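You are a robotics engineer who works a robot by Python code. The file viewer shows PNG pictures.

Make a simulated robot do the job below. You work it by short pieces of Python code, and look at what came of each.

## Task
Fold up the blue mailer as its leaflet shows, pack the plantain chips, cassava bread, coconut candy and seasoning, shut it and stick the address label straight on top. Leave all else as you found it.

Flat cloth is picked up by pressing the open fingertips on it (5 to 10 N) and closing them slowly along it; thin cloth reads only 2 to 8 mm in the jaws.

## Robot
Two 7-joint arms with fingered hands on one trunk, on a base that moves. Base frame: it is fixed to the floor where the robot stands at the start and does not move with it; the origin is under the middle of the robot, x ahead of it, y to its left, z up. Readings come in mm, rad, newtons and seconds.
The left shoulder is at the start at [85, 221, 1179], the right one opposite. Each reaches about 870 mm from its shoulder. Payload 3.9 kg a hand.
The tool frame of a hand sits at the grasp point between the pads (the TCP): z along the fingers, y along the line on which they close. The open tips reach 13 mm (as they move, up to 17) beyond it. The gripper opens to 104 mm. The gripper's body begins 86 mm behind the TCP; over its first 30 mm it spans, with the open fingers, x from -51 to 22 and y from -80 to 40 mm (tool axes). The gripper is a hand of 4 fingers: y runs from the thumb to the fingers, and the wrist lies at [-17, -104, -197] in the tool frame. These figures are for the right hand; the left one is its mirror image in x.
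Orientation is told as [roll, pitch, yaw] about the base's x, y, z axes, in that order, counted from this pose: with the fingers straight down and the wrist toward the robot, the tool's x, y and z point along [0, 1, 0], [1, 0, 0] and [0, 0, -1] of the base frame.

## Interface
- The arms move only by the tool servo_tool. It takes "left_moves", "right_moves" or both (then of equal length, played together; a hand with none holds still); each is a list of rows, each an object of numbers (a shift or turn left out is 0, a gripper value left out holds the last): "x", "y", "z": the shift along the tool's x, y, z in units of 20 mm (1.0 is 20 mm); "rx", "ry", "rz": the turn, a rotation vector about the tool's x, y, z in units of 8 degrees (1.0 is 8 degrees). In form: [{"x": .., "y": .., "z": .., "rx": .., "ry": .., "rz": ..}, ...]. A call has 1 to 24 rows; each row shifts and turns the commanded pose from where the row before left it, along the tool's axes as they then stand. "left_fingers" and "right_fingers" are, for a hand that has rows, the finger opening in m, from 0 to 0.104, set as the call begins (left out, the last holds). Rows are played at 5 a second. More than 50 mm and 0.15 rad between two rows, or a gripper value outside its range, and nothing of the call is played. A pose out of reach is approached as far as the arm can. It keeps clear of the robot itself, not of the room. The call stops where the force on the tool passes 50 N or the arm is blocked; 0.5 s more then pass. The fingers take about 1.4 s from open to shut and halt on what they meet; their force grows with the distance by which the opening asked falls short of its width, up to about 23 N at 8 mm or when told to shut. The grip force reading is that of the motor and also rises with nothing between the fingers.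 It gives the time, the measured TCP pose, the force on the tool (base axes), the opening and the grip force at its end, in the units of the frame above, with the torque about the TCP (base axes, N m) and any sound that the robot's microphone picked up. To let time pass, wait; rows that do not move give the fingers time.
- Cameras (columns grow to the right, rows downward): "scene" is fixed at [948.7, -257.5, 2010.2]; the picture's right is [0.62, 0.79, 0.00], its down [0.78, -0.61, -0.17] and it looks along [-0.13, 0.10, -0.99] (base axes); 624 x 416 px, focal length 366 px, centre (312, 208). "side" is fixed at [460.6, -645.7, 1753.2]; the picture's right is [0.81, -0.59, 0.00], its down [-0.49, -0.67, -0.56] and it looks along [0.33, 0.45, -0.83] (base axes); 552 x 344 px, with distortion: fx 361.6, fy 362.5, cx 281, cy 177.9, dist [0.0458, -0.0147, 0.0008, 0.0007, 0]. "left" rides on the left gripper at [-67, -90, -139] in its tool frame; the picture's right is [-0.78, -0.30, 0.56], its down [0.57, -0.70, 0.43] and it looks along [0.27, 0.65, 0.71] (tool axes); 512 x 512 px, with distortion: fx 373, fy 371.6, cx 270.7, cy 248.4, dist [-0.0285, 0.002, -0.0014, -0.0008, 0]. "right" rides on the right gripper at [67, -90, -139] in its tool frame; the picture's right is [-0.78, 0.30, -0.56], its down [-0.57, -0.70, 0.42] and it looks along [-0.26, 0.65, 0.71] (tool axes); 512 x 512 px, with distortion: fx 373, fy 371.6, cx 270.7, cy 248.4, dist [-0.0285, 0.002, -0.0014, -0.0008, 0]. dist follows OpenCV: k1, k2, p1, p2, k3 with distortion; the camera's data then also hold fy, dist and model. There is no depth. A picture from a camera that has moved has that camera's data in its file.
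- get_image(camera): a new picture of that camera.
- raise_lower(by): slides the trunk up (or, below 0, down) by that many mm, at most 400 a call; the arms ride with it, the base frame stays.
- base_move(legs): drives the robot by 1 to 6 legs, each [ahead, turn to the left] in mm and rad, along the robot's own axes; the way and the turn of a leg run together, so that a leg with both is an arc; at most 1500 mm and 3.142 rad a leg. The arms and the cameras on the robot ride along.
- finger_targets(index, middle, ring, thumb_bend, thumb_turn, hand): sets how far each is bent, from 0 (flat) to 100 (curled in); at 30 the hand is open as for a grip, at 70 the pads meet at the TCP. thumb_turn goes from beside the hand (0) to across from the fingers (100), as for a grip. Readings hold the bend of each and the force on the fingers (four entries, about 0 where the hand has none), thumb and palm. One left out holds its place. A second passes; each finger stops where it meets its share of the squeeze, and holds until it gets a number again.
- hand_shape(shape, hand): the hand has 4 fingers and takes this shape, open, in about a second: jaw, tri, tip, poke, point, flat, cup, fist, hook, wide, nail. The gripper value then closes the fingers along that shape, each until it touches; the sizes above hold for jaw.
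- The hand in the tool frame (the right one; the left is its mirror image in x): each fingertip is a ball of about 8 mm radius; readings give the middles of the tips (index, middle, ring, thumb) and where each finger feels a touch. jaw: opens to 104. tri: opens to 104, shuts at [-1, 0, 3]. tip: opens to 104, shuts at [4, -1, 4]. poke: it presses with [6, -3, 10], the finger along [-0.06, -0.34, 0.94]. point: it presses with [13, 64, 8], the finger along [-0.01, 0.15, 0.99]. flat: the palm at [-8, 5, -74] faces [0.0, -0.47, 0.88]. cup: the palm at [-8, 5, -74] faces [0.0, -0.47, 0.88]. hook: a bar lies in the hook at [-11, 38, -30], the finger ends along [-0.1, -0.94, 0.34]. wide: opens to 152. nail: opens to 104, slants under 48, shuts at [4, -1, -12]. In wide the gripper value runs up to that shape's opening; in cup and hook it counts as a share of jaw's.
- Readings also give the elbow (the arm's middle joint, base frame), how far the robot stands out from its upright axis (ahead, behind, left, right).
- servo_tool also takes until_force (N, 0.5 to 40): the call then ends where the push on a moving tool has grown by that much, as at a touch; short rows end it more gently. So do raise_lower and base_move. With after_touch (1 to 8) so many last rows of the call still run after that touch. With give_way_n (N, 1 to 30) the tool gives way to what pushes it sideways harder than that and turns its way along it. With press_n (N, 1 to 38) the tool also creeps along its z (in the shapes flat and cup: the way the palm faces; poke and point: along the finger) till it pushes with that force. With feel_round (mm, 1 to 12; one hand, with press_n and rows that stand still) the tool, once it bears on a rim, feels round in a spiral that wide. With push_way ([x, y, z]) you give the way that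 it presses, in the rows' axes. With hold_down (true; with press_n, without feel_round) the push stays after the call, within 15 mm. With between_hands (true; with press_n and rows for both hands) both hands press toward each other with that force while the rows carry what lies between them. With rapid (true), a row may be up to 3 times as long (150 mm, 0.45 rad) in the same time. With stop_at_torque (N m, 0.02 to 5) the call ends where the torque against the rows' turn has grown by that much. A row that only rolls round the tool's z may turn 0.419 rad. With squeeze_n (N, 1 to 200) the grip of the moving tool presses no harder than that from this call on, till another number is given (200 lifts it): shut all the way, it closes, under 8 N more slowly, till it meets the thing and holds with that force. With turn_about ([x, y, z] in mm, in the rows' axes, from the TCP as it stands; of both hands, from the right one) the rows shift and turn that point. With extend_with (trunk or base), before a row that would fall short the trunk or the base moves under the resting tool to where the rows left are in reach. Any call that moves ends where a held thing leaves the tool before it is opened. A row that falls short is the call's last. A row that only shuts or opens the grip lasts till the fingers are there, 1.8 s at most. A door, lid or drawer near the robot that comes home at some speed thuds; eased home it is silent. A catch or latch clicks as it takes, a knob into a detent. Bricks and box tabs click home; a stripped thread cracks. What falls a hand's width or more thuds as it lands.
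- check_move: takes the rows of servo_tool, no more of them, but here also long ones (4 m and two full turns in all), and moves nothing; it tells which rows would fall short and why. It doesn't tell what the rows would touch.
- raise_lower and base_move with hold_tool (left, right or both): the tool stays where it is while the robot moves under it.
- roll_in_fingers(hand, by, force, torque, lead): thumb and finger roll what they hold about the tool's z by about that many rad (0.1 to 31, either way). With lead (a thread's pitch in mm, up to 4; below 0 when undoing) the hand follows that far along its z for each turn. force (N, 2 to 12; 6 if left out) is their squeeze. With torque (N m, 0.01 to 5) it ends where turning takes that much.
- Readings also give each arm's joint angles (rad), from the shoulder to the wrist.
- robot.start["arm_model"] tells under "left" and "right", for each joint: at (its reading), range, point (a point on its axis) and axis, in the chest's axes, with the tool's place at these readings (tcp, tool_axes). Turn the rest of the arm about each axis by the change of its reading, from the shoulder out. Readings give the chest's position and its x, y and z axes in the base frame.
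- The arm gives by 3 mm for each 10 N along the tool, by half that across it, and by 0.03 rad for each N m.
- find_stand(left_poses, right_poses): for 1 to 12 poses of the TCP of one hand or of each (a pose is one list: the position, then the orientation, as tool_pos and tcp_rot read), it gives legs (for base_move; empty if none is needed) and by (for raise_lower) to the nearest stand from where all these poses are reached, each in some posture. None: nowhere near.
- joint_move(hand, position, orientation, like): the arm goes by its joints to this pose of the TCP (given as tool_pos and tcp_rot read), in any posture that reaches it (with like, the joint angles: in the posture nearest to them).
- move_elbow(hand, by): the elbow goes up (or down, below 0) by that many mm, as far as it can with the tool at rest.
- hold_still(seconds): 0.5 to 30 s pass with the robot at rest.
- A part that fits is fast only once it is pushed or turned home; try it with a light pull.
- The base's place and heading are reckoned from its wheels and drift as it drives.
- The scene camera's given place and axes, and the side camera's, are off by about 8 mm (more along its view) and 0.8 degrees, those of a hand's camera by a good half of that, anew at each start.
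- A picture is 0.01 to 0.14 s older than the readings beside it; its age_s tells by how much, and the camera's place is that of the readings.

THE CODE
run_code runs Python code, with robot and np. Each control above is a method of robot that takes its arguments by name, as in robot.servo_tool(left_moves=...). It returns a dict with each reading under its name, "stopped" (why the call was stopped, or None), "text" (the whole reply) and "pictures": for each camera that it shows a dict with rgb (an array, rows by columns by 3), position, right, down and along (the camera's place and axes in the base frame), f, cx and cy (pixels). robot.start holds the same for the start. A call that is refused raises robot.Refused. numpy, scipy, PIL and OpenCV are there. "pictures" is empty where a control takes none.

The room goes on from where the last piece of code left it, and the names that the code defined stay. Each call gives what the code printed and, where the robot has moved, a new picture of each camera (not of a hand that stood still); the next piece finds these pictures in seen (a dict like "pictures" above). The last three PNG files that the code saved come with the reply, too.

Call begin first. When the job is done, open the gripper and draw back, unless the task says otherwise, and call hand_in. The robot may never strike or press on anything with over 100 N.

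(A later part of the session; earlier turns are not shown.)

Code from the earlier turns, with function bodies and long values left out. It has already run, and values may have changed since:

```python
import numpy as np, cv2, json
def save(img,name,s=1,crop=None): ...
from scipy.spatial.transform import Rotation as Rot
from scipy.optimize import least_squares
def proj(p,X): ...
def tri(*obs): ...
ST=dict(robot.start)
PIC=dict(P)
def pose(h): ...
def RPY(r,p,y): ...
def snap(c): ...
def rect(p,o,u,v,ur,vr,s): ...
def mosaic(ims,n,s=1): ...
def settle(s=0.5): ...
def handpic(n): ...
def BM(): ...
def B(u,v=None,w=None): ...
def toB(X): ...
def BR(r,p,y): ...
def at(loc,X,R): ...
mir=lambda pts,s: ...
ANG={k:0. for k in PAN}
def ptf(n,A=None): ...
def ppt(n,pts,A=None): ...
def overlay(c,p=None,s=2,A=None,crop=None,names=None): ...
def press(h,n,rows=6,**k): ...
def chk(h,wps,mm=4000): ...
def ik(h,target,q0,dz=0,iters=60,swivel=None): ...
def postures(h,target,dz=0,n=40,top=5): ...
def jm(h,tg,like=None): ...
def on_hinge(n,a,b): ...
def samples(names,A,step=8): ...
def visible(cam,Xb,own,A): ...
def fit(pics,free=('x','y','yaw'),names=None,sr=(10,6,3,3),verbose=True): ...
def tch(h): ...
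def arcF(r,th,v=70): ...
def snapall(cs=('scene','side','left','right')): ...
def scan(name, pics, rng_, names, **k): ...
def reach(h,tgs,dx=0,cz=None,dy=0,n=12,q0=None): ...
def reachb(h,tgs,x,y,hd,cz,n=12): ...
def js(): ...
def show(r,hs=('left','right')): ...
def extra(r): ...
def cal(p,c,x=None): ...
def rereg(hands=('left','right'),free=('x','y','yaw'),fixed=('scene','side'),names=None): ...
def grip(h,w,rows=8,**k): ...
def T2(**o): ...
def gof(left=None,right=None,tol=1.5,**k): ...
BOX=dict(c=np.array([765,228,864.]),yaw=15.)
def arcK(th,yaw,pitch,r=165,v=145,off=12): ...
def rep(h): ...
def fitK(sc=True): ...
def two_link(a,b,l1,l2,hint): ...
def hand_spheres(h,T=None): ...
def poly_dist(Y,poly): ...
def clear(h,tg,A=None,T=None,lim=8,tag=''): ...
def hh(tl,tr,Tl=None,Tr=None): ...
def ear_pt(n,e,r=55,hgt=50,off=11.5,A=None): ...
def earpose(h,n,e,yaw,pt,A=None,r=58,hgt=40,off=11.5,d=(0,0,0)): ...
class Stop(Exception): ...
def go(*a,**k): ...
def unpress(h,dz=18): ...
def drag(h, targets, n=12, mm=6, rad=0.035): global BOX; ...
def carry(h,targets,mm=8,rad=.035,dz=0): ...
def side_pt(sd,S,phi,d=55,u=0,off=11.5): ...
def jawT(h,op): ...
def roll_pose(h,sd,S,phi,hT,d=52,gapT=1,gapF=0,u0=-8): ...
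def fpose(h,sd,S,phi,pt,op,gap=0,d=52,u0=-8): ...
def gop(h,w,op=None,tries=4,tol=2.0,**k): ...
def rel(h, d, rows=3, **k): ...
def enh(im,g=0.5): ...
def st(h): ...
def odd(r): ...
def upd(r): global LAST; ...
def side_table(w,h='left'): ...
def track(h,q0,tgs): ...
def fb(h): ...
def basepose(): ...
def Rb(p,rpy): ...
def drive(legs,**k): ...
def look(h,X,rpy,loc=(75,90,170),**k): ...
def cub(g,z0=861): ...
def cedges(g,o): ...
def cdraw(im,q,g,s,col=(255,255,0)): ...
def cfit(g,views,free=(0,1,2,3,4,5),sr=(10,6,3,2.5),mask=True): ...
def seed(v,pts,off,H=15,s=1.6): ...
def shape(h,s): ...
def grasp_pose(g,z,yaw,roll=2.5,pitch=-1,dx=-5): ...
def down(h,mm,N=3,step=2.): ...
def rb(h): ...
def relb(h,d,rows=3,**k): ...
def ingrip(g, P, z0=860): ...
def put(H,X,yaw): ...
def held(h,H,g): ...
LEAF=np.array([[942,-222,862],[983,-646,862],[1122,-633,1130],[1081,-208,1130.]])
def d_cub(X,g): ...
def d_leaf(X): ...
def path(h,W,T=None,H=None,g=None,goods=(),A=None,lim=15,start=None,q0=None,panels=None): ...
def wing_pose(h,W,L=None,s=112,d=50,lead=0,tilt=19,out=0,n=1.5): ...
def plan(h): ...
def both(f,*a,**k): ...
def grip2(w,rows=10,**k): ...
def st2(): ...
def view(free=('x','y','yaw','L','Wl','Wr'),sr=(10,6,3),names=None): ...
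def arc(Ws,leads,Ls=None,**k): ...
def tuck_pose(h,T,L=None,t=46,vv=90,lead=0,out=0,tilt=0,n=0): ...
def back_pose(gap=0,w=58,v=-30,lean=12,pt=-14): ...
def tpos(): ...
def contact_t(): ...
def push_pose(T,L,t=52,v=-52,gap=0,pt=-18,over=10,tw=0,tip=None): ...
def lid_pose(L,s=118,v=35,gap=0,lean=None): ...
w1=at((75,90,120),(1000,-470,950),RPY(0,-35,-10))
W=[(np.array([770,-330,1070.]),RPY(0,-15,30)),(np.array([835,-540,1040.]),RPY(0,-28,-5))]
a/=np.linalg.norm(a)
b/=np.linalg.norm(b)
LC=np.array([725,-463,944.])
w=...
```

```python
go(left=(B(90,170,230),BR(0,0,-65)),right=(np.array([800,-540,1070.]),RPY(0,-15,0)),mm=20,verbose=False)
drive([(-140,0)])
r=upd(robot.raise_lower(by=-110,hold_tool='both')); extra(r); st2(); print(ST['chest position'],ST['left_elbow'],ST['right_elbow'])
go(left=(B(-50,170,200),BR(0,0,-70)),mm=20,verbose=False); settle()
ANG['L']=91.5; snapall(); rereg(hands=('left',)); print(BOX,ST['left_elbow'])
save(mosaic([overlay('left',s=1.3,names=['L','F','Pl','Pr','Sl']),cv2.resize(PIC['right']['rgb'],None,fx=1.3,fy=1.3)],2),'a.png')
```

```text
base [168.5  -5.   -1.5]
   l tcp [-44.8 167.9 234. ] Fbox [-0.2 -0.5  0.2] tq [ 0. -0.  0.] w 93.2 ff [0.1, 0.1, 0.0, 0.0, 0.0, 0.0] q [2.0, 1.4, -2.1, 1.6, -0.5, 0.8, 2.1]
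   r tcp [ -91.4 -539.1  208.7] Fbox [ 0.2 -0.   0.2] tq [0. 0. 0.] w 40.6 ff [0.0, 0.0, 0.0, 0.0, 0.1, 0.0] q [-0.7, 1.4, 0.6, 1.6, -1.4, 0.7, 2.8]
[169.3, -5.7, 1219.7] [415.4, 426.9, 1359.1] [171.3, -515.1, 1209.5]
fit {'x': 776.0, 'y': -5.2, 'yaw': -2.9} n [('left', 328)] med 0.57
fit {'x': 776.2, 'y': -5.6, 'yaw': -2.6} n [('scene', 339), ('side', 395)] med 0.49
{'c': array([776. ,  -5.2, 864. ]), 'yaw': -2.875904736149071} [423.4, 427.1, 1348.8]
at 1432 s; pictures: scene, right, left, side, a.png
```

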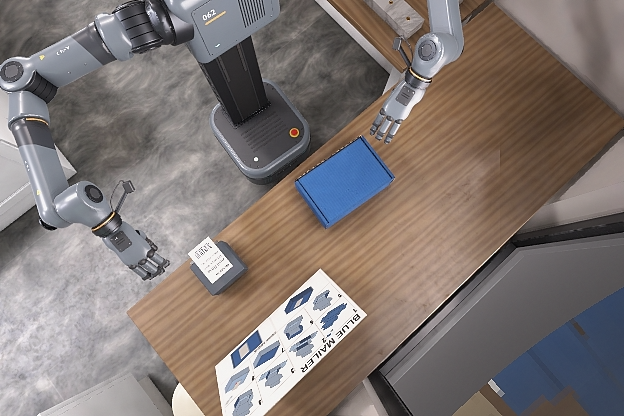

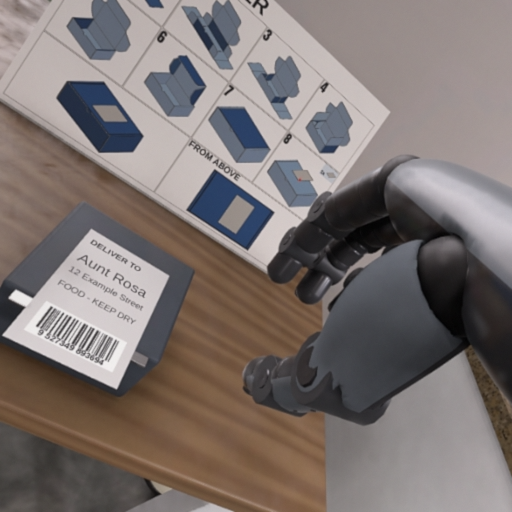

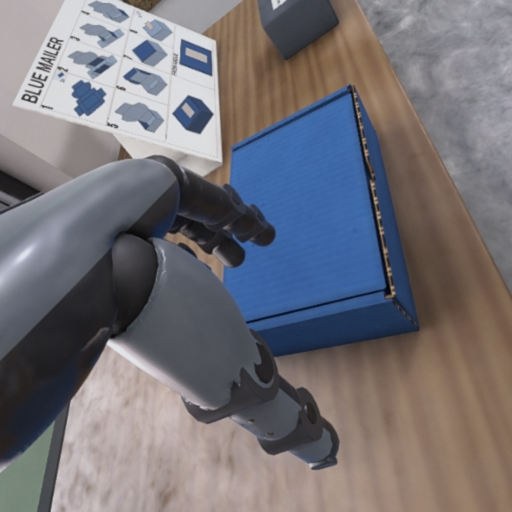

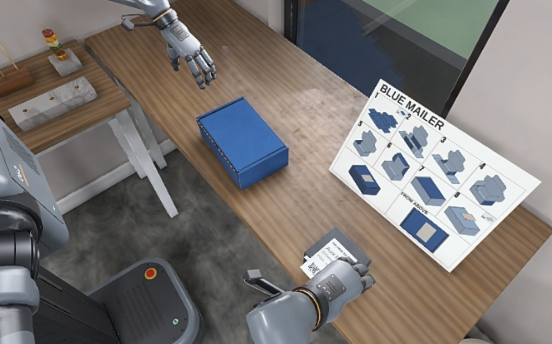

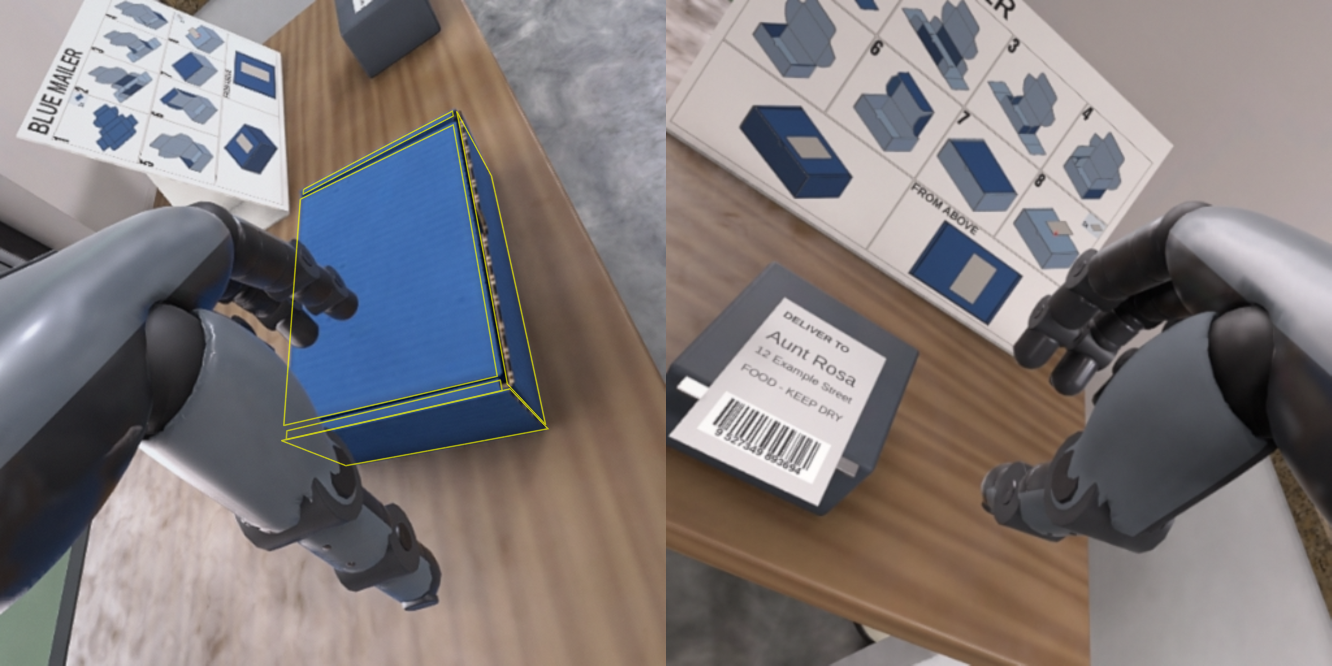

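```python
LV=[PIC['right']]
W=[at(loc,LC,RPY(*rpy)) for rpy,loc in [((0,-35,0),(70,75,70)),((0,-62,-10),(70,65,80))]]
Wp=(np.array([625,-466,944.]),RPY(0,-90,3.5))
path('right',W+[Wp],lim=40); chk('right',W+[Wp,(Wp[0]+[50,0,0],Wp[1]),(Wp[0]+[0,0,60],Wp[1]),(B(-100,-20,140),BR(0,-85,0)),(B(-48,-20,112),BR(0,-75,0))])
for w in W:
    go(right=w,mm=20,rad=.1,verbose=False); settle(); snap('right'); LV.append(PIC['right']); print(np.round(ST['right_joint angles'],1),ST['right_elbow'])
snapall(('scene','side'))
save(mosaic([p['rgb'][130:500,0:300] for p in LV],3),'a.png',2)
```

```text
-> [ 623. -533.  958.] m0.21 elb [ 105. -428. 1047.] disp:idxT=34
  -> [ 613. -514.  924.] m0.37 elb [ 165. -234.  937.] disp:idxT=33
  -> [ 625. -466.  944.] m0.32 elb [ 226. -232.  929.] 
every row is in reach
right fingertips at the last pose, as now bent (base frame): [[738.0, -14.0, 1001.0], [737.0, -34.0, 1001.0], [732.0, -55.0, 1003.0], [722.0, -22.0, 947.0]]
[-0.6  0.8  0.5  1.7 -1.3  0.5  2.1] [103.3, -429.6, 1048.6]
[-0.3 -0.   0.6  1.7 -1.   0.6  1.2] [160.2, -232.2, 938.1]
at 1437 s; pictures: scene, right, side, a.png
```

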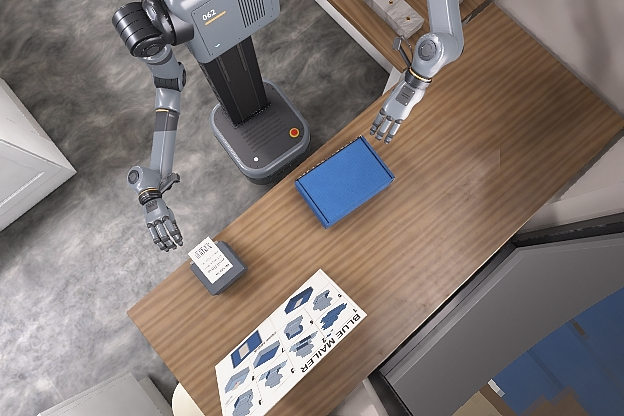

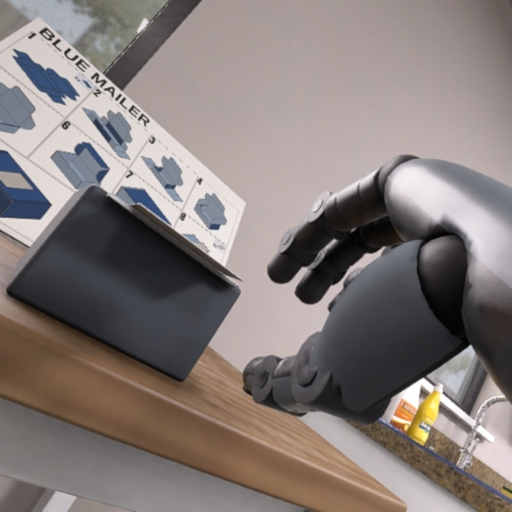

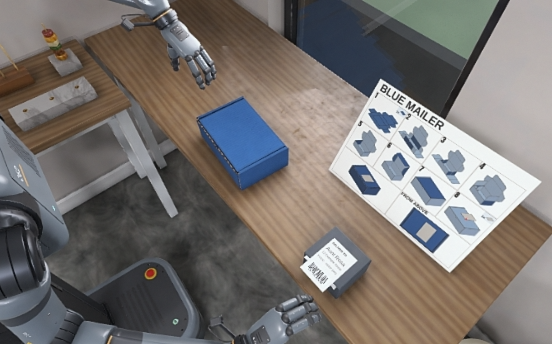

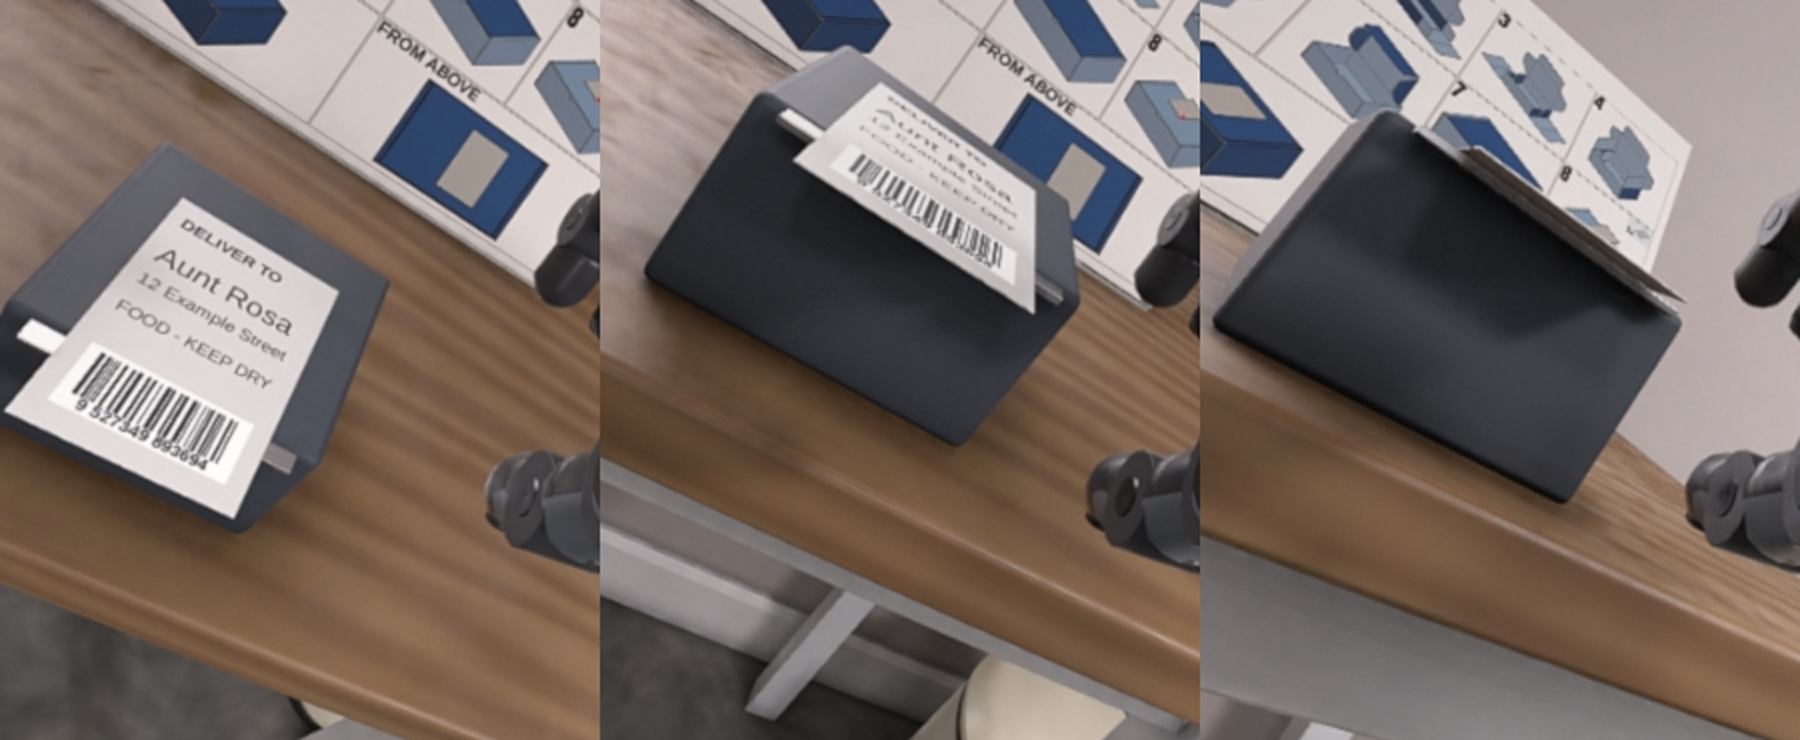

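```python
def px(i,p): return (np.array(p,float)-[600*i,0]+.5)/2-.5+[0,130]
Q=[cal(p,'right') for p in LV]
obs={'FL':{0:(182,199),1:(884,82)},'FR':{0:(340,293),1:(1036,180)},'NR':{0:(235,518),1:(1035,312),2:(1687,302)},'NL':{0:(5,411),1:(793,160),2:(1475,146)},'barL':{0:(17,336),1:(777,120),2:(1416,130)},'barR':{0:(291,474),1:(1058,304),2:(1679,310)}}
LP={}
for k,o in obs.items():
    X,e=tri(*[(Q[i],px(i,p)) for i,p in o.items()]); LP[k]=X; print(k,X.round(1),e.round(1))
a=(LP['FL']-LP['NL']+LP['FR']-LP['NR'])/2; b=(LP['FL']-LP['FR']+LP['NL']-LP['NR'])/2
print(np.linalg.norm(a),np.linalg.norm(b),np.degrees(np.arctan2(a[1],a[0])),np.degrees(np.arctan2(-b[0],b[1])),'slope',np.degrees(np.arcsin(a[2]/np.linalg.norm(a))))
for w in (30,14,4,0): print(w,jawT('right',w).round().tolist())
```

```text
FL [ 772.6 -426.2  939.7] [0.1 0.1]
FR [ 773.9 -499.5  943.6] [2. 2.]
NR [ 666.8 -508.7  937.4] [0.6 0.2 0.5]
NL [ 662.  -431.9  936.9] [1.1 0.3 0.9]
barL [ 686.6 -418.6  934.2] [0.7 0.3 0.4]
barR [ 690.9 -518.8  936. ] [1.  1.4 0.9]
109.19191640859037 75.13239601293168 3.8790903959248064 2.319570021682812 slope 2.3384177008992366
30 [[10.0, 23.0, 4.0], [-11.0, 23.0, 4.0], [-34.0, 23.0, 0.0], [0.0, -23.0, 2.0]]
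14 [[10.0, 15.0, 4.0], [-11.0, 15.0, 4.0], [-34.0, 15.0, 0.0], [0.0, -15.0, 2.0]]
4 [[10.0, 10.0, 4.0], [-11.0, 10.0, 4.0], [-34.0, 10.0, 0.0], [0.0, -10.0, 2.0]]
0 [[10.0, 8.0, 4.0], [-11.0, 8.0, 4.0], [-34.0, 8.0, 0.0], [0.0, -8.0, 2.0]]
at 1437 s; pictures: none, as the robot has not moved
```

```python
NE=(LP['NL']+LP['NR'])/2; LYAW=3.5; Rl_=RPY(0,-90,LYAW); fw=Rl_[:,2]
Wp=(NE-55*fw,Rl_); path('right',[Wp],lim=40)
gof(right=Wp,mm=15,rad=.1); shape('right','tri')
for w in (0,24): grip('right',w,rows=10,squeeze_n=200); print(w,ST['right_fingertips'],ST['right_bend'])
snapall(); save(PIC['right'],'a.png',2)
```

```text
-> [ 610. -474.  937.] m0.32 elb [ 218. -237.  930.] 
R box [-142.2 -476.5   73.6] rpy [-148.   -89.7  154.4] F [0.9, 1.0, -0.6] w 40.6 ff [0.0, 0.0, 0.1, 0.1, 0.0, 0.1] elb [203, -250, 929] q [-0.2, 0.0, 0.6, 1.4, -0.5, 1.2, 0.8]
R box [-142.2 -476.7   73.7] rpy [-144.5  -89.7  150.8] F [0.5, 0.6, 0.4] w 0.1 ff [0.0, 0.0, 0.0, 0.0, 0.0, 0.1] elb [203, -250, 929] q [-0.2, 0.0, 0.6, 1.4, -0.5, 1.2, 0.8]
0 [[7.1, 4.2, 4.4], [-10.5, 0.5, 1.5], [-30.2, -4.6, -64.4], [-0.9, -2.4, 1.9]] [71.0, 72.0, 100.0, 71.0, 100.0]
R box [-142.2 -476.7   73.7] rpy [-144.8  -89.7  151.2] F [0.4, -0.2, 0.1] w 23.6 ff [0.0, 0.0, 0.1, 0.0, 0.1, 0.1] elb [203, -250, 929] q [-0.2, 0.0, 0.6, 1.4, -0.5, 1.2, 0.8]
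24 [[9.0, 19.4, 4.6], [-11.0, 20.1, 4.6], [-30.4, -7.4, -54.1], [-0.1, -20.4, 3.4]] [60.0, 61.0, 95.0, 60.0, 100.0]
at 1452 s; pictures: scene, right, side, a.png
```

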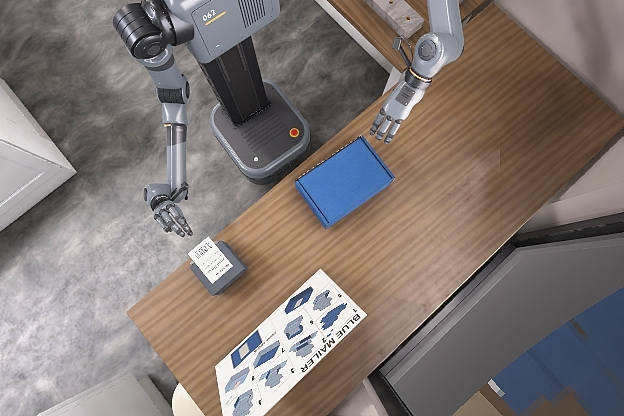

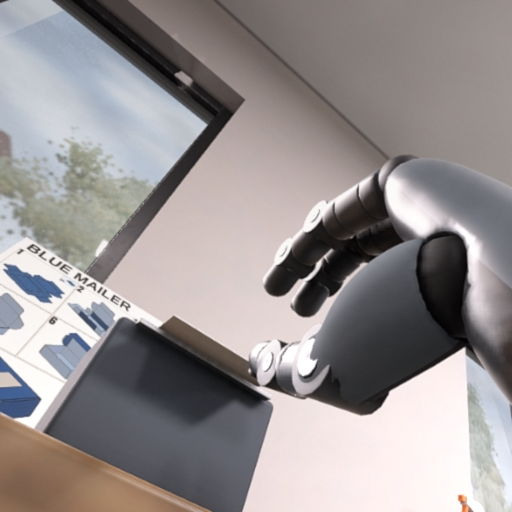

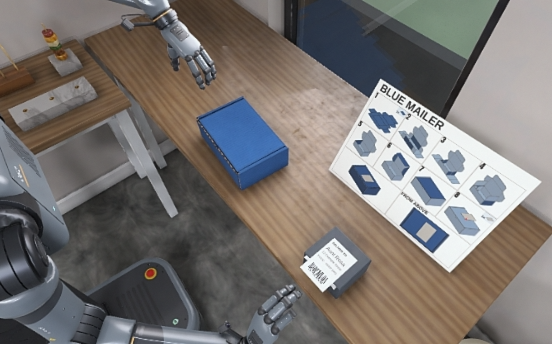

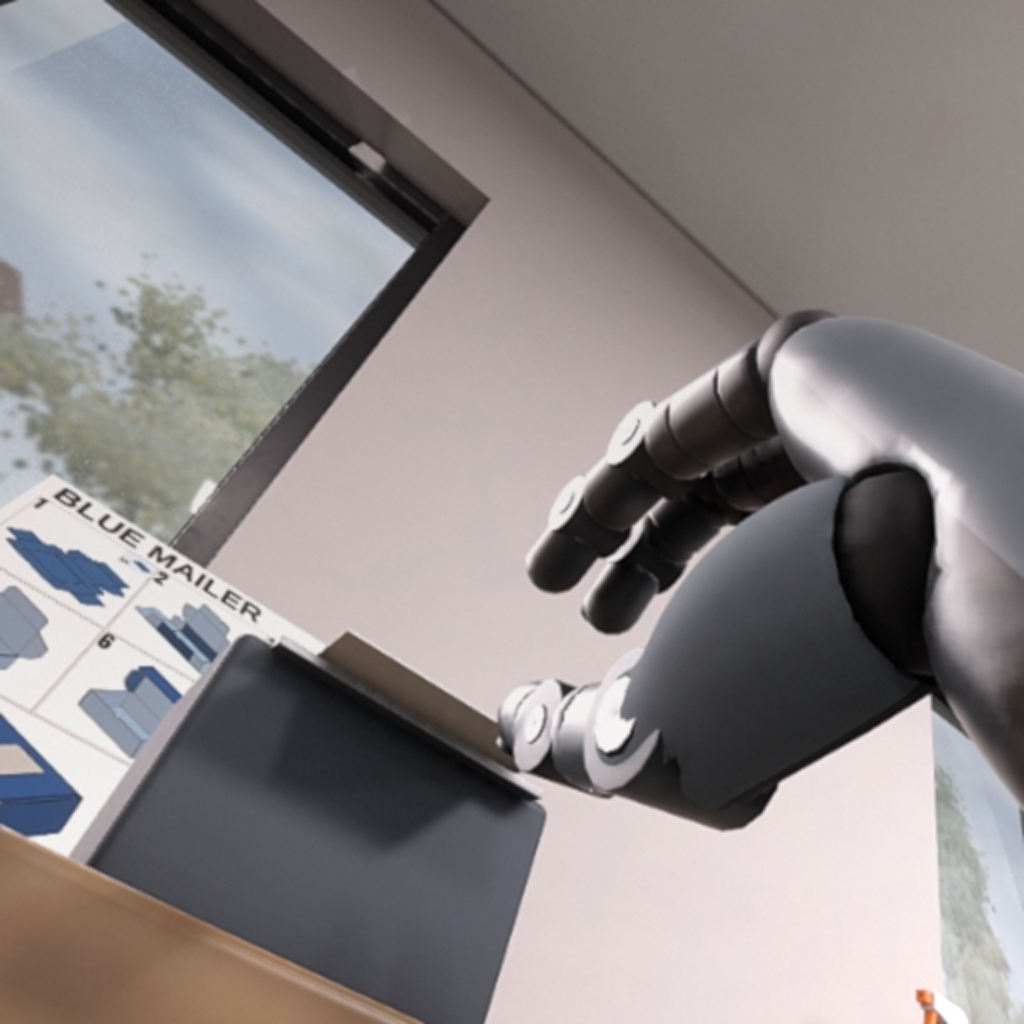

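```python
q3=cal(PIC['right'],'right')
X,e=tri(*([(Q[i],px(i,p)) for i,p in obs['NL'].items()]+[(q3,(173.8,315.3))])); print(X.round(1),e.round(1))
NE=NE+(X-LP['NL'])/2; print(NE)
Wg=(NE+7*fw+[0,0,1.5],Rl_)
gof(right=(Wg[0]-22*fw,Rl_),mm=10); gof(right=Wg,mm=4,until_force=2,tol=1.0); rb('right'); snap('right'); a=PIC['right']['rgb']
grip('right',0,rows=10,squeeze_n=12); rb('right'); print(ST['right_fingertips']); snapall()
save(mosaic([a[150:450,100:400],PIC['right']['rgb'][150:450,100:400]],2),'a.png',2.5)
```

```text
[ 661.7 -432.1  937.1] [0.9 0.4 1.2 0.6]
[ 664.3 -470.4  937.3]
R box [-104.3 -472.7   76.6] rpy [ 64.6 -90.  -58.3] F [1.0, -0.1, 0.3] w 23.6 ff [0.1, 0.1, 0.0, 0.0, 0.0, 0.0] elb [228, -260, 931] q [-0.1, 0.0, 0.6, 1.3, -0.5, 1.2, 0.8]
R box [ -80.5 -470.8   73.9] rpy [-141.7  -89.7  148. ] F [0.0, -0.3, -0.2] w 23.6 ff [0.0, 0.0, 0.0, 0.1, 0.0, 0.0] elb [245, -264, 930] q [-0.0, 0.1, 0.6, 1.3, -0.5, 1.2, 0.7]
   r tcp [ 671.9 -471.3  937.9] tips [[676.0, -462.0, 957.0], [677.0, -482.0, 958.0], [620.0, -505.0, 930.0], [675.0, -471.0, 918.0]] F [0.07, 0.0, 0.21] tq [-0.01, 0.02, 0.01] ff [0.1, 0.1, 0.0, 0.0, 0.1, 0.0] w 23.6 touch []
R box [ -80.6 -470.7   74. ] rpy [-144.   -89.6  150.4] F [0.3, 0.0, -0.1] w 0.1 ff [5.5, 4.7, 0.1, 0.0, 10.1, 0.0] elb [245, -264, 930] q [-0.0, 0.1, 0.6, 1.3, -0.5, 1.2, 0.7]
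   r tcp [ 671.8 -471.3  938. ] tips [[675.0, -464.0, 943.0], [675.0, -482.0, 943.0], [610.0, -505.0, 933.0], [674.0, -471.0, 930.0]] F [0.03, -0.23, -0.03] tq [0.0, 0.02, 0.01] ff [5.5, 4.6, 0.0, 0.0, 10.1, 0.0] w 0.1 touch [[675.0, -464.0, 938.0], [676.0, -482.0, 936.0], None, [674.0, -471.0, 937.0]]
[[7.2, 4.7, 4.1], [-11.4, 5.2, 2.8], [-29.8, -5.0, -64.2], [0.3, -7.9, 2.4]]
at 1462 s; pictures: scene, right, side, a.png
```

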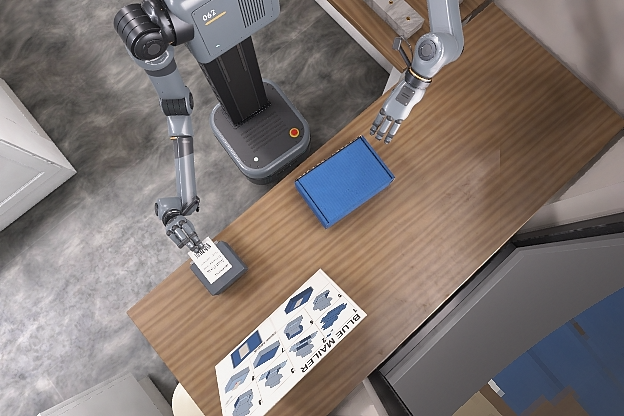

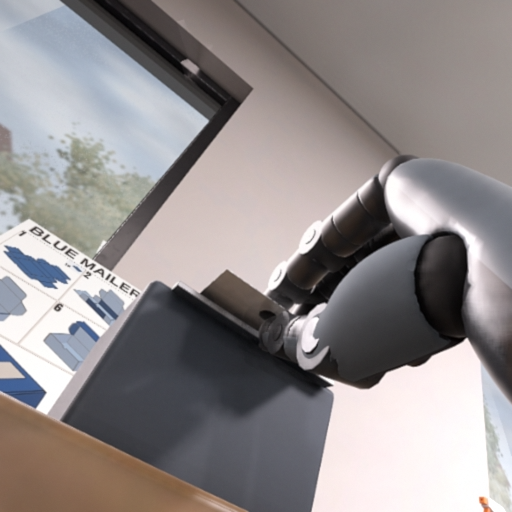

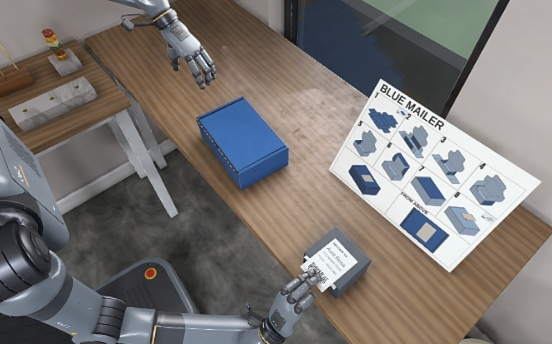

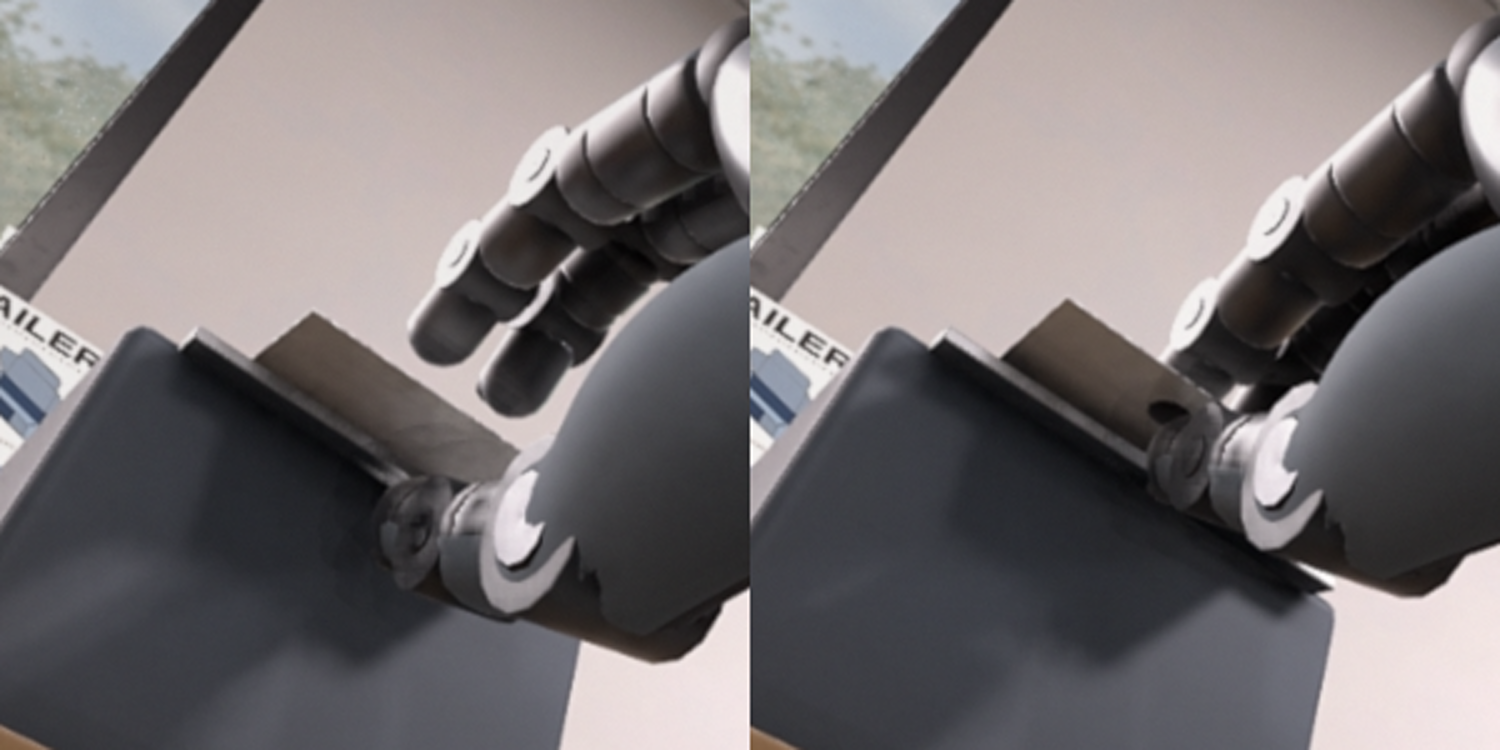

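```python
r=relb('right',(0,0,8),rows=8,until_force=3); rb('right')
if not r.get('stopped'): r=relb('right',(1,0,10),rows=8,until_force=3); rb('right')
snapall(); save(mosaic([PIC['right']['rgb'][150:450,100:400],cv2.resize(PIC['side']['rgb'][210:310,285:385],None,fx=3,fy=3,interpolation=cv2.INTER_CUBIC)],2),'a.png',2.5)
```

```text
r tcp [ 671.3 -470.3  947.3] tips [[675.0, -463.0, 952.0], [675.0, -481.0, 953.0], [609.0, -504.0, 942.0], [674.0, -470.0, 939.0]] F [-0.09, -0.1, 0.03] tq [0.02, 0.01, 0.0] ff [5.7, 4.3, 0.0, 0.0, 10.1, 0.1] w 0.1 touch [[674.0, -463.0, 947.0], [675.0, -481.0, 947.0], None, [674.0, -470.0, 947.0]]
   r tcp [ 672.5 -470.6  956.1] tips [[675.0, -463.0, 961.0], [676.0, -482.0, 961.0], [611.0, -504.0, 952.0], [675.0, -470.0, 948.0]] F [0.13, 0.31, -0.05] tq [-0.03, 0.02, 0.0] ff [6.5, 4.0, 0.0, 0.0, 10.6, 0.0] w 0.1 touch [[674.0, -463.0, 955.0], [677.0, -481.0, 955.0], None, [675.0, -470.0, 956.0]]
at 1466 s; pictures: scene, right, side, a.png
```

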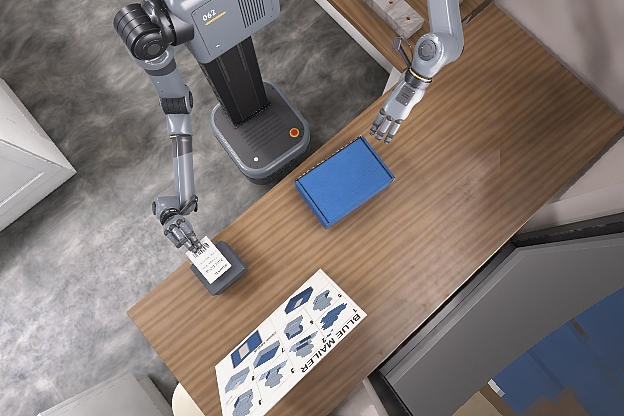

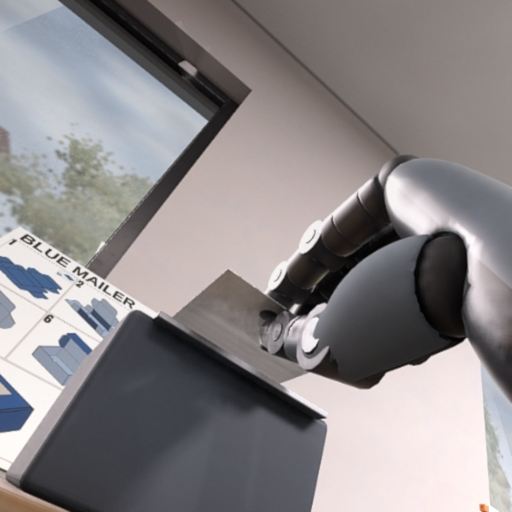

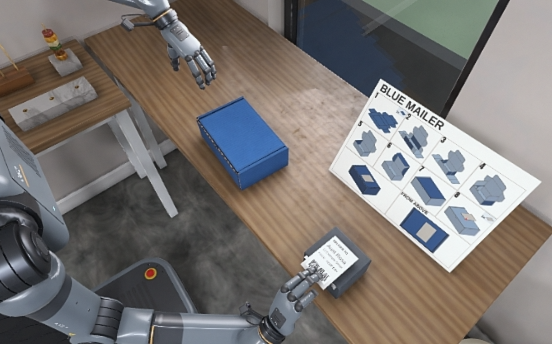

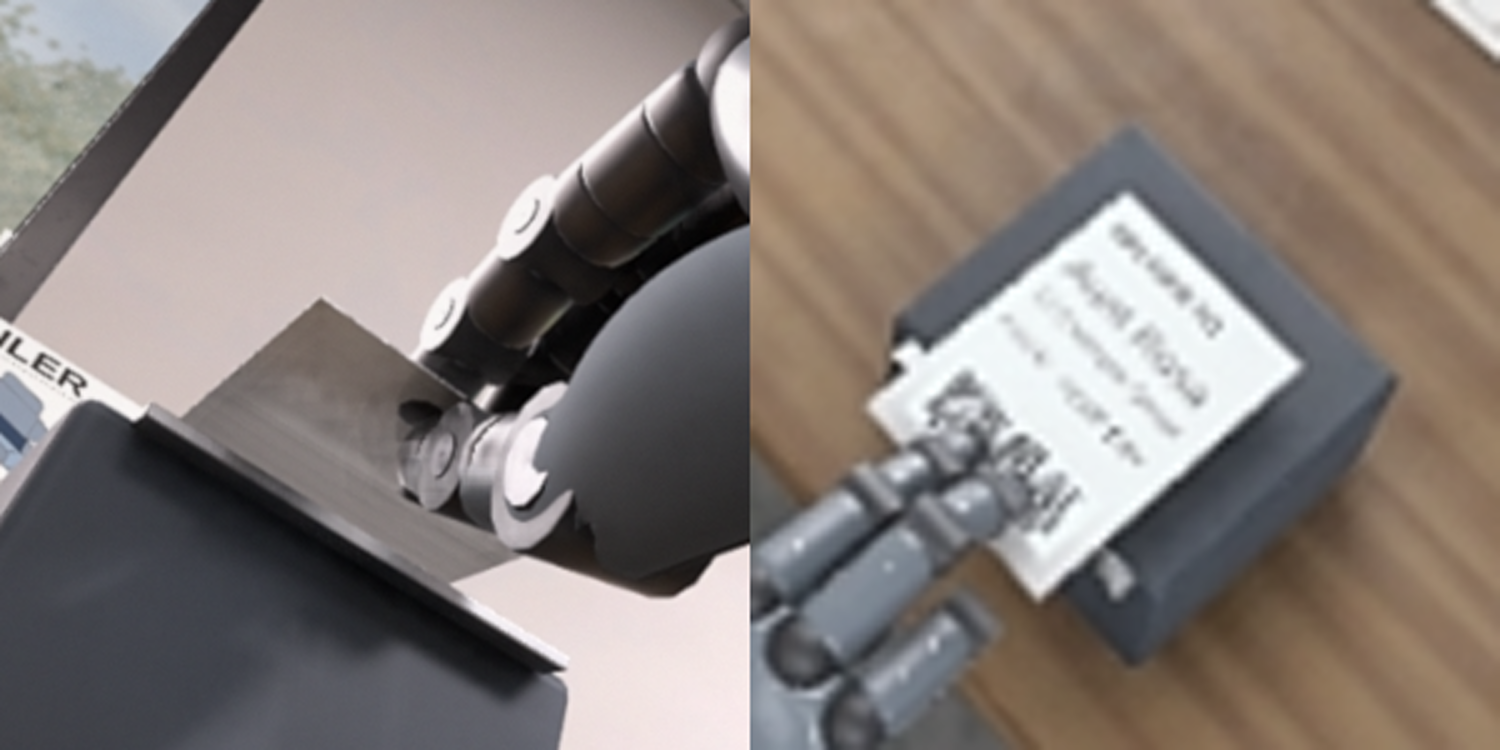

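```python
r=relb('right',(2,0,20),rows=8,until_force=3); rb('right')
if not r.get('stopped'): r=relb('right',(-5,0,30),rows=8,until_force=3); rb('right')
snapall(); save(mosaic([PIC['right']['rgb'][150:450,100:400],cv2.resize(PIC['side']['rgb'][210:310,285:385],None,fx=3,fy=3,interpolation=cv2.INTER_CUBIC)],2),'a.png',2.5)
```

```text
r tcp [ 675.4 -470.1  976.8] tips [[678.0, -463.0, 981.0], [679.0, -481.0, 982.0], [614.0, -503.0, 973.0], [678.0, -470.0, 969.0]] F [0.17, -0.09, -0.13] tq [-0.02, 0.03, -0.01] ff [6.7, 4.0, 0.1, 0.0, 10.6, 0.0] w 0.1 touch [[678.0, -463.0, 976.0], [679.0, -481.0, 976.0], None, [678.0, -471.0, 976.0]]
   r tcp [ 669.8 -470.3 1008. ] tips [[673.0, -463.0, 1013.0], [673.0, -481.0, 1013.0], [608.0, -503.0, 1004.0], [672.0, -470.0, 1000.0]] F [-0.03, 0.49, 0.15] tq [-0.02, 0.02, -0.02] ff [6.1, 4.1, 0.0, 0.0, 10.1, 0.0] w 0.1 touch [[673.0, -463.0, 1008.0], [673.0, -481.0, 1007.0], None, [673.0, -470.0, 1007.0]]
at 1471 s; pictures: scene, right, side, a.png
```

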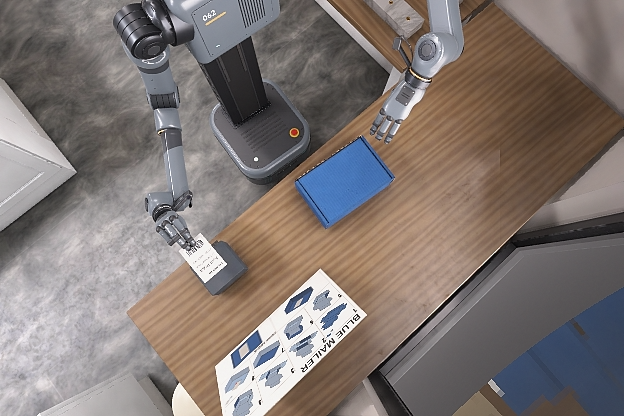

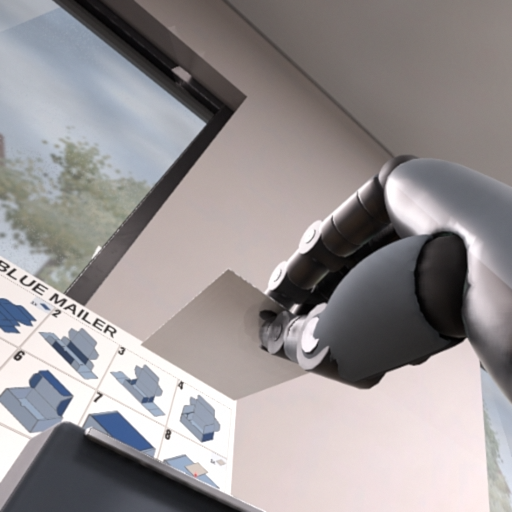

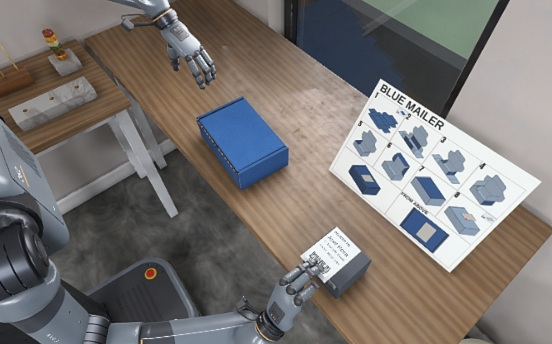

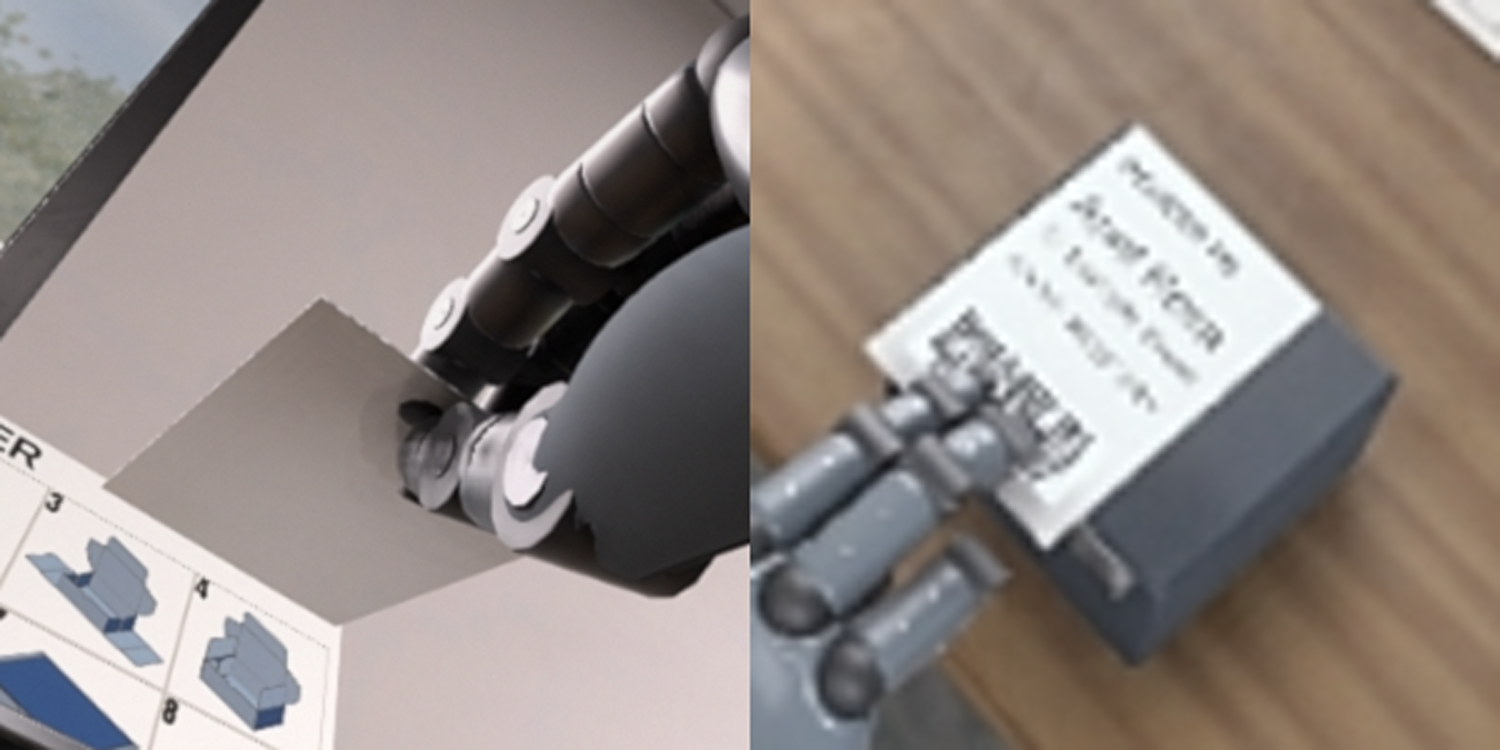

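```python
LL,LW=114.,76.5
LCOR=np.array([[-LL/2,LW/2,0],[LL/2,LW/2,0],[LL/2,-LW/2,0],[-LL/2,-LW/2,0]]) # NL FL FR NR
def lab_pts(x): return x[:3]+LCOR@Rot.from_euler('xyz',x[3:6],degrees=True).as_matrix().T
qr=cal(PIC['right'],'right'); qs=cal(PIC['side'],'side')
pr=lambda p:(np.array(p,float)+.5)/2.5-.5+[100,150]; ps=lambda p:(np.array(p,float)-[750,0]+.5)/7.5-.5+[285,210]
def res(x):
    X=lab_pts(x); a=proj(qr,X); b=proj(qs,X)
    def dl(p,i,j): 
        d=a[j]-a[i]; d/=np.linalg.norm(d); e=p-a[i]; return e[0]*d[1]-e[1]*d[0]
    return np.r_[(a[:3]-[pr((321,297)),pr((104,486)),pr((341,627))]).ravel(),dl(pr((522,557)),2,3),dl(pr((472,400)),0,3),(b-[ps((864,346)),ps((1136,121)),ps((1322,311)),ps((1045,548))]).ravel()]
so=least_squares(res,[718,-467,1002,0,5,3.5]); print(so.x.round(1),so.fun.round(1))
p,R=pose('right'); HL=(R.T@(so.x[:3]-p),R.T@Rot.from_euler('xyz',so.x[3:6],degrees=True).as_matrix()); print('in tool',HL[0].round(1),(lab_pts(so.x)-p)@R)
def lab_pose(phi,gap=0,uf=57.,v=-20,yaw=0,wl=83.):
    Rl=BM()@Rot.from_euler('xyz',[0,phi,yaw],degrees=True).as_matrix(); C=B(uf,v,wl+gap)-Rl@[LL/2,0,0]
    R=Rl@HL[1].T; return (C-R@HL[0],R)
for phi in (12,16,20,24,28): clear('right',lab_pose(phi),lim=25,tag='phi%d'%phi); print('    ',toB(lab_pose(phi)[0]).round())
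```

```text
[ 717.9 -468.2 1004.5    0.8    3.5    3.1] [-0.3 -0.8 -0.  -0.1 -0.8 -0.4 -0.5  0.6  0.4  1.5  1.2  2.2  1.2  1.4  0.8  2. ]
in tool [-0.8 -3.7 48.1] [[ 37.9   0.6  -8.4]
 [ 36.9  -6.7 105.4]
 [-39.6  -8.  104.7]
 [-38.6  -0.6  -9.1]]
phi12 table:wrist=-18 F:th2=-12 L:th2=-7 T:th2=-6 F:th1=-4 T:th1=2 L:th1=4 L:thT=6 L:idxT=18
     [-46. -20. 105.]
phi16 F:th2=-3 F:th1=-1 L:th2=1 T:th2=2 table:wrist=4 L:th1=6 T:th1=6 L:thT=13 L:idxT=25
     [-44. -20. 113.]
phi20 F:th1=6 F:th2=6 L:th2=10 L:th1=12 T:th2=12 T:th1=13 L:thT=20
     [-42. -20. 120.]
phi24 F:th1=15 F:th2=16 L:th1=20 L:th2=20 T:th1=21 T:th2=21
     [-39. -20. 126.]
phi28 F:th1=25
     [-36. -20. 133.]
at 1471 s; pictures: none, as the robot has not moved
```

```python
p,R=pose('right')
W=[(np.array([660,-300,1020.]),RPY(0,-80,0)),lab_pose(21,gap=45),lab_pose(21,gap=14,uf=58)]
path('right',W,H=(HL[0],HL[1]),g=[0,0,0,LL,LW,0.5],lim=30); chk('right',W+[lab_pose(21)])
wl=(B(20,130,170),BR(0,-10,-90)); path('left',[wl],lim=30); print(hh(wl,W[-1]))
```

```text
-> [ 660. -300. 1020.] m0.20 elb [ 139. -166.  948.] 
  -> [ 734.  -23. 1030.] m0.00 elb [170. -96. 965.] 
  -> [735. -23. 999.] m0.04 elb [ 177. -126.  950.] L:pkt=12 F:th1=20 T:th1=26 K:pkt=28
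every row is in reach
right fingertips at the last pose, as now bent (base frame): [[740.0, -16.0, 986.0], [739.0, -34.0, 986.0], [671.0, -50.0, 998.0], [735.0, -23.0, 975.0]]
  -> [ 802.  124. 1034.] m0.50 elb [ 505.  367. 1282.] 
(86, 'idxT', 'idxT')
at 1471 s; pictures: scene, side
```

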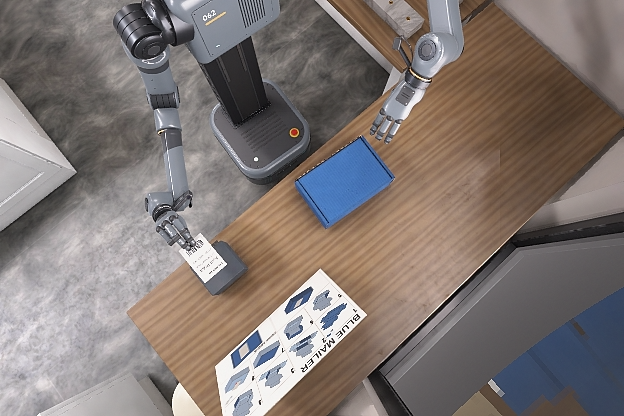

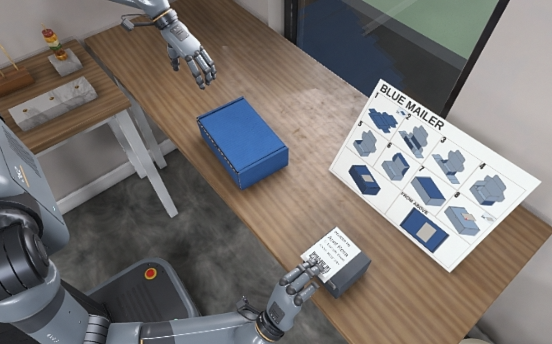

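```python
go(right=W[:2],mm=15,rad=.08,verbose=True); print(ST['right_elbow'])
go(left=(B(10,190,190),BR(0,-10,-90)),mm=20,verbose=False); shape('left','flat'); r=upd(robot.finger_targets(hand='left',index=14)); settle(1.5); print(ST['left_fingertips'])
gof(right=W[2],mm=8,tol=1.0); rb('right'); snapall()
def lab_now():
    p,R=pose('right'); return (p+R@HL[0])+LCOR@(R@HL[1]).T
def pdraw(im,q,X,s,col=(255,0,0)):
    uv=proj(q,X); cv2.polylines(im,[(((uv+.5)*s-.5)*16).astype(np.int32)],True,col,1,cv2.LINE_AA,4)
ims=[]
for c,s,crop in(('left',2.5,(160,60,440,340)),('right',2.5,(60,200,340,480)),('side',6,(180,85,297,202))):
    im=overlay(c,s=s,names=['L','F','Pl','Pr']); pdraw(im,cal(PIC[c],c),lab_now(),s); ims.append(im[int(crop[1]*s):int(crop[3]*s),int(crop[0]*s):int(crop[2]*s)])
save(mosaic(ims,3),'a.png',.9); print(toB(lab_now()).round(1))
```

```text
R box [-39.2 -20.2 163.3] rpy [ -3.  -72.7   3.8] F [1.2, -0.2, 0.8] w 0.1 ff [5.7, 4.2, 0.1, 0.1, 9.8, 0.0] elb [260, -274, 930] q [0.0, 0.2, -0.7, 2.1, 1.7, 0.8, -1.8]
  off right [ 1.9 -0.7 -2.9] 0.2
[259.5, -273.7, 930.4]
[[-15.0, 79.1, -8.5], [11.4, 105.8, -19.0], [38.4, 94.7, -19.8], [-42.1, 55.9, -46.6]]
R box [-40.  -23.5 135.5] rpy [ -3.  -72.8   3.7] F [0.2, -0.2, 0.0] w 0.1 ff [5.8, 4.2, 0.1, 0.0, 10.0, 0.0] elb [257, -275, 930] q [0.0, 0.2, -0.7, 2.1, 1.6, 0.8, -1.7]
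   r tcp [734.8 -26.7 999.3] tips [[740.0, -19.0, 1003.0], [738.0, -38.0, 1002.0], [672.0, -54.0, 1015.0], [735.0, -26.0, 992.0]] F [-0.08, -0.07, 0.14] tq [0.0, 0.01, -0.01] ff [5.8, 4.2, 0.1, 0.1, 9.8, 0.0] w 0.1 touch [[737.0, -20.0, 997.0], [736.0, -38.0, 997.0], None, [737.0, -26.0, 997.0]]
[[-48.5  14.3 137.8]
 [ 58.   14.7  97.1]
 [ 58.3 -61.8  97.3]
 [-48.2 -62.2 138. ]]
at 1491 s; pictures: scene, right, left, side, a.png
```

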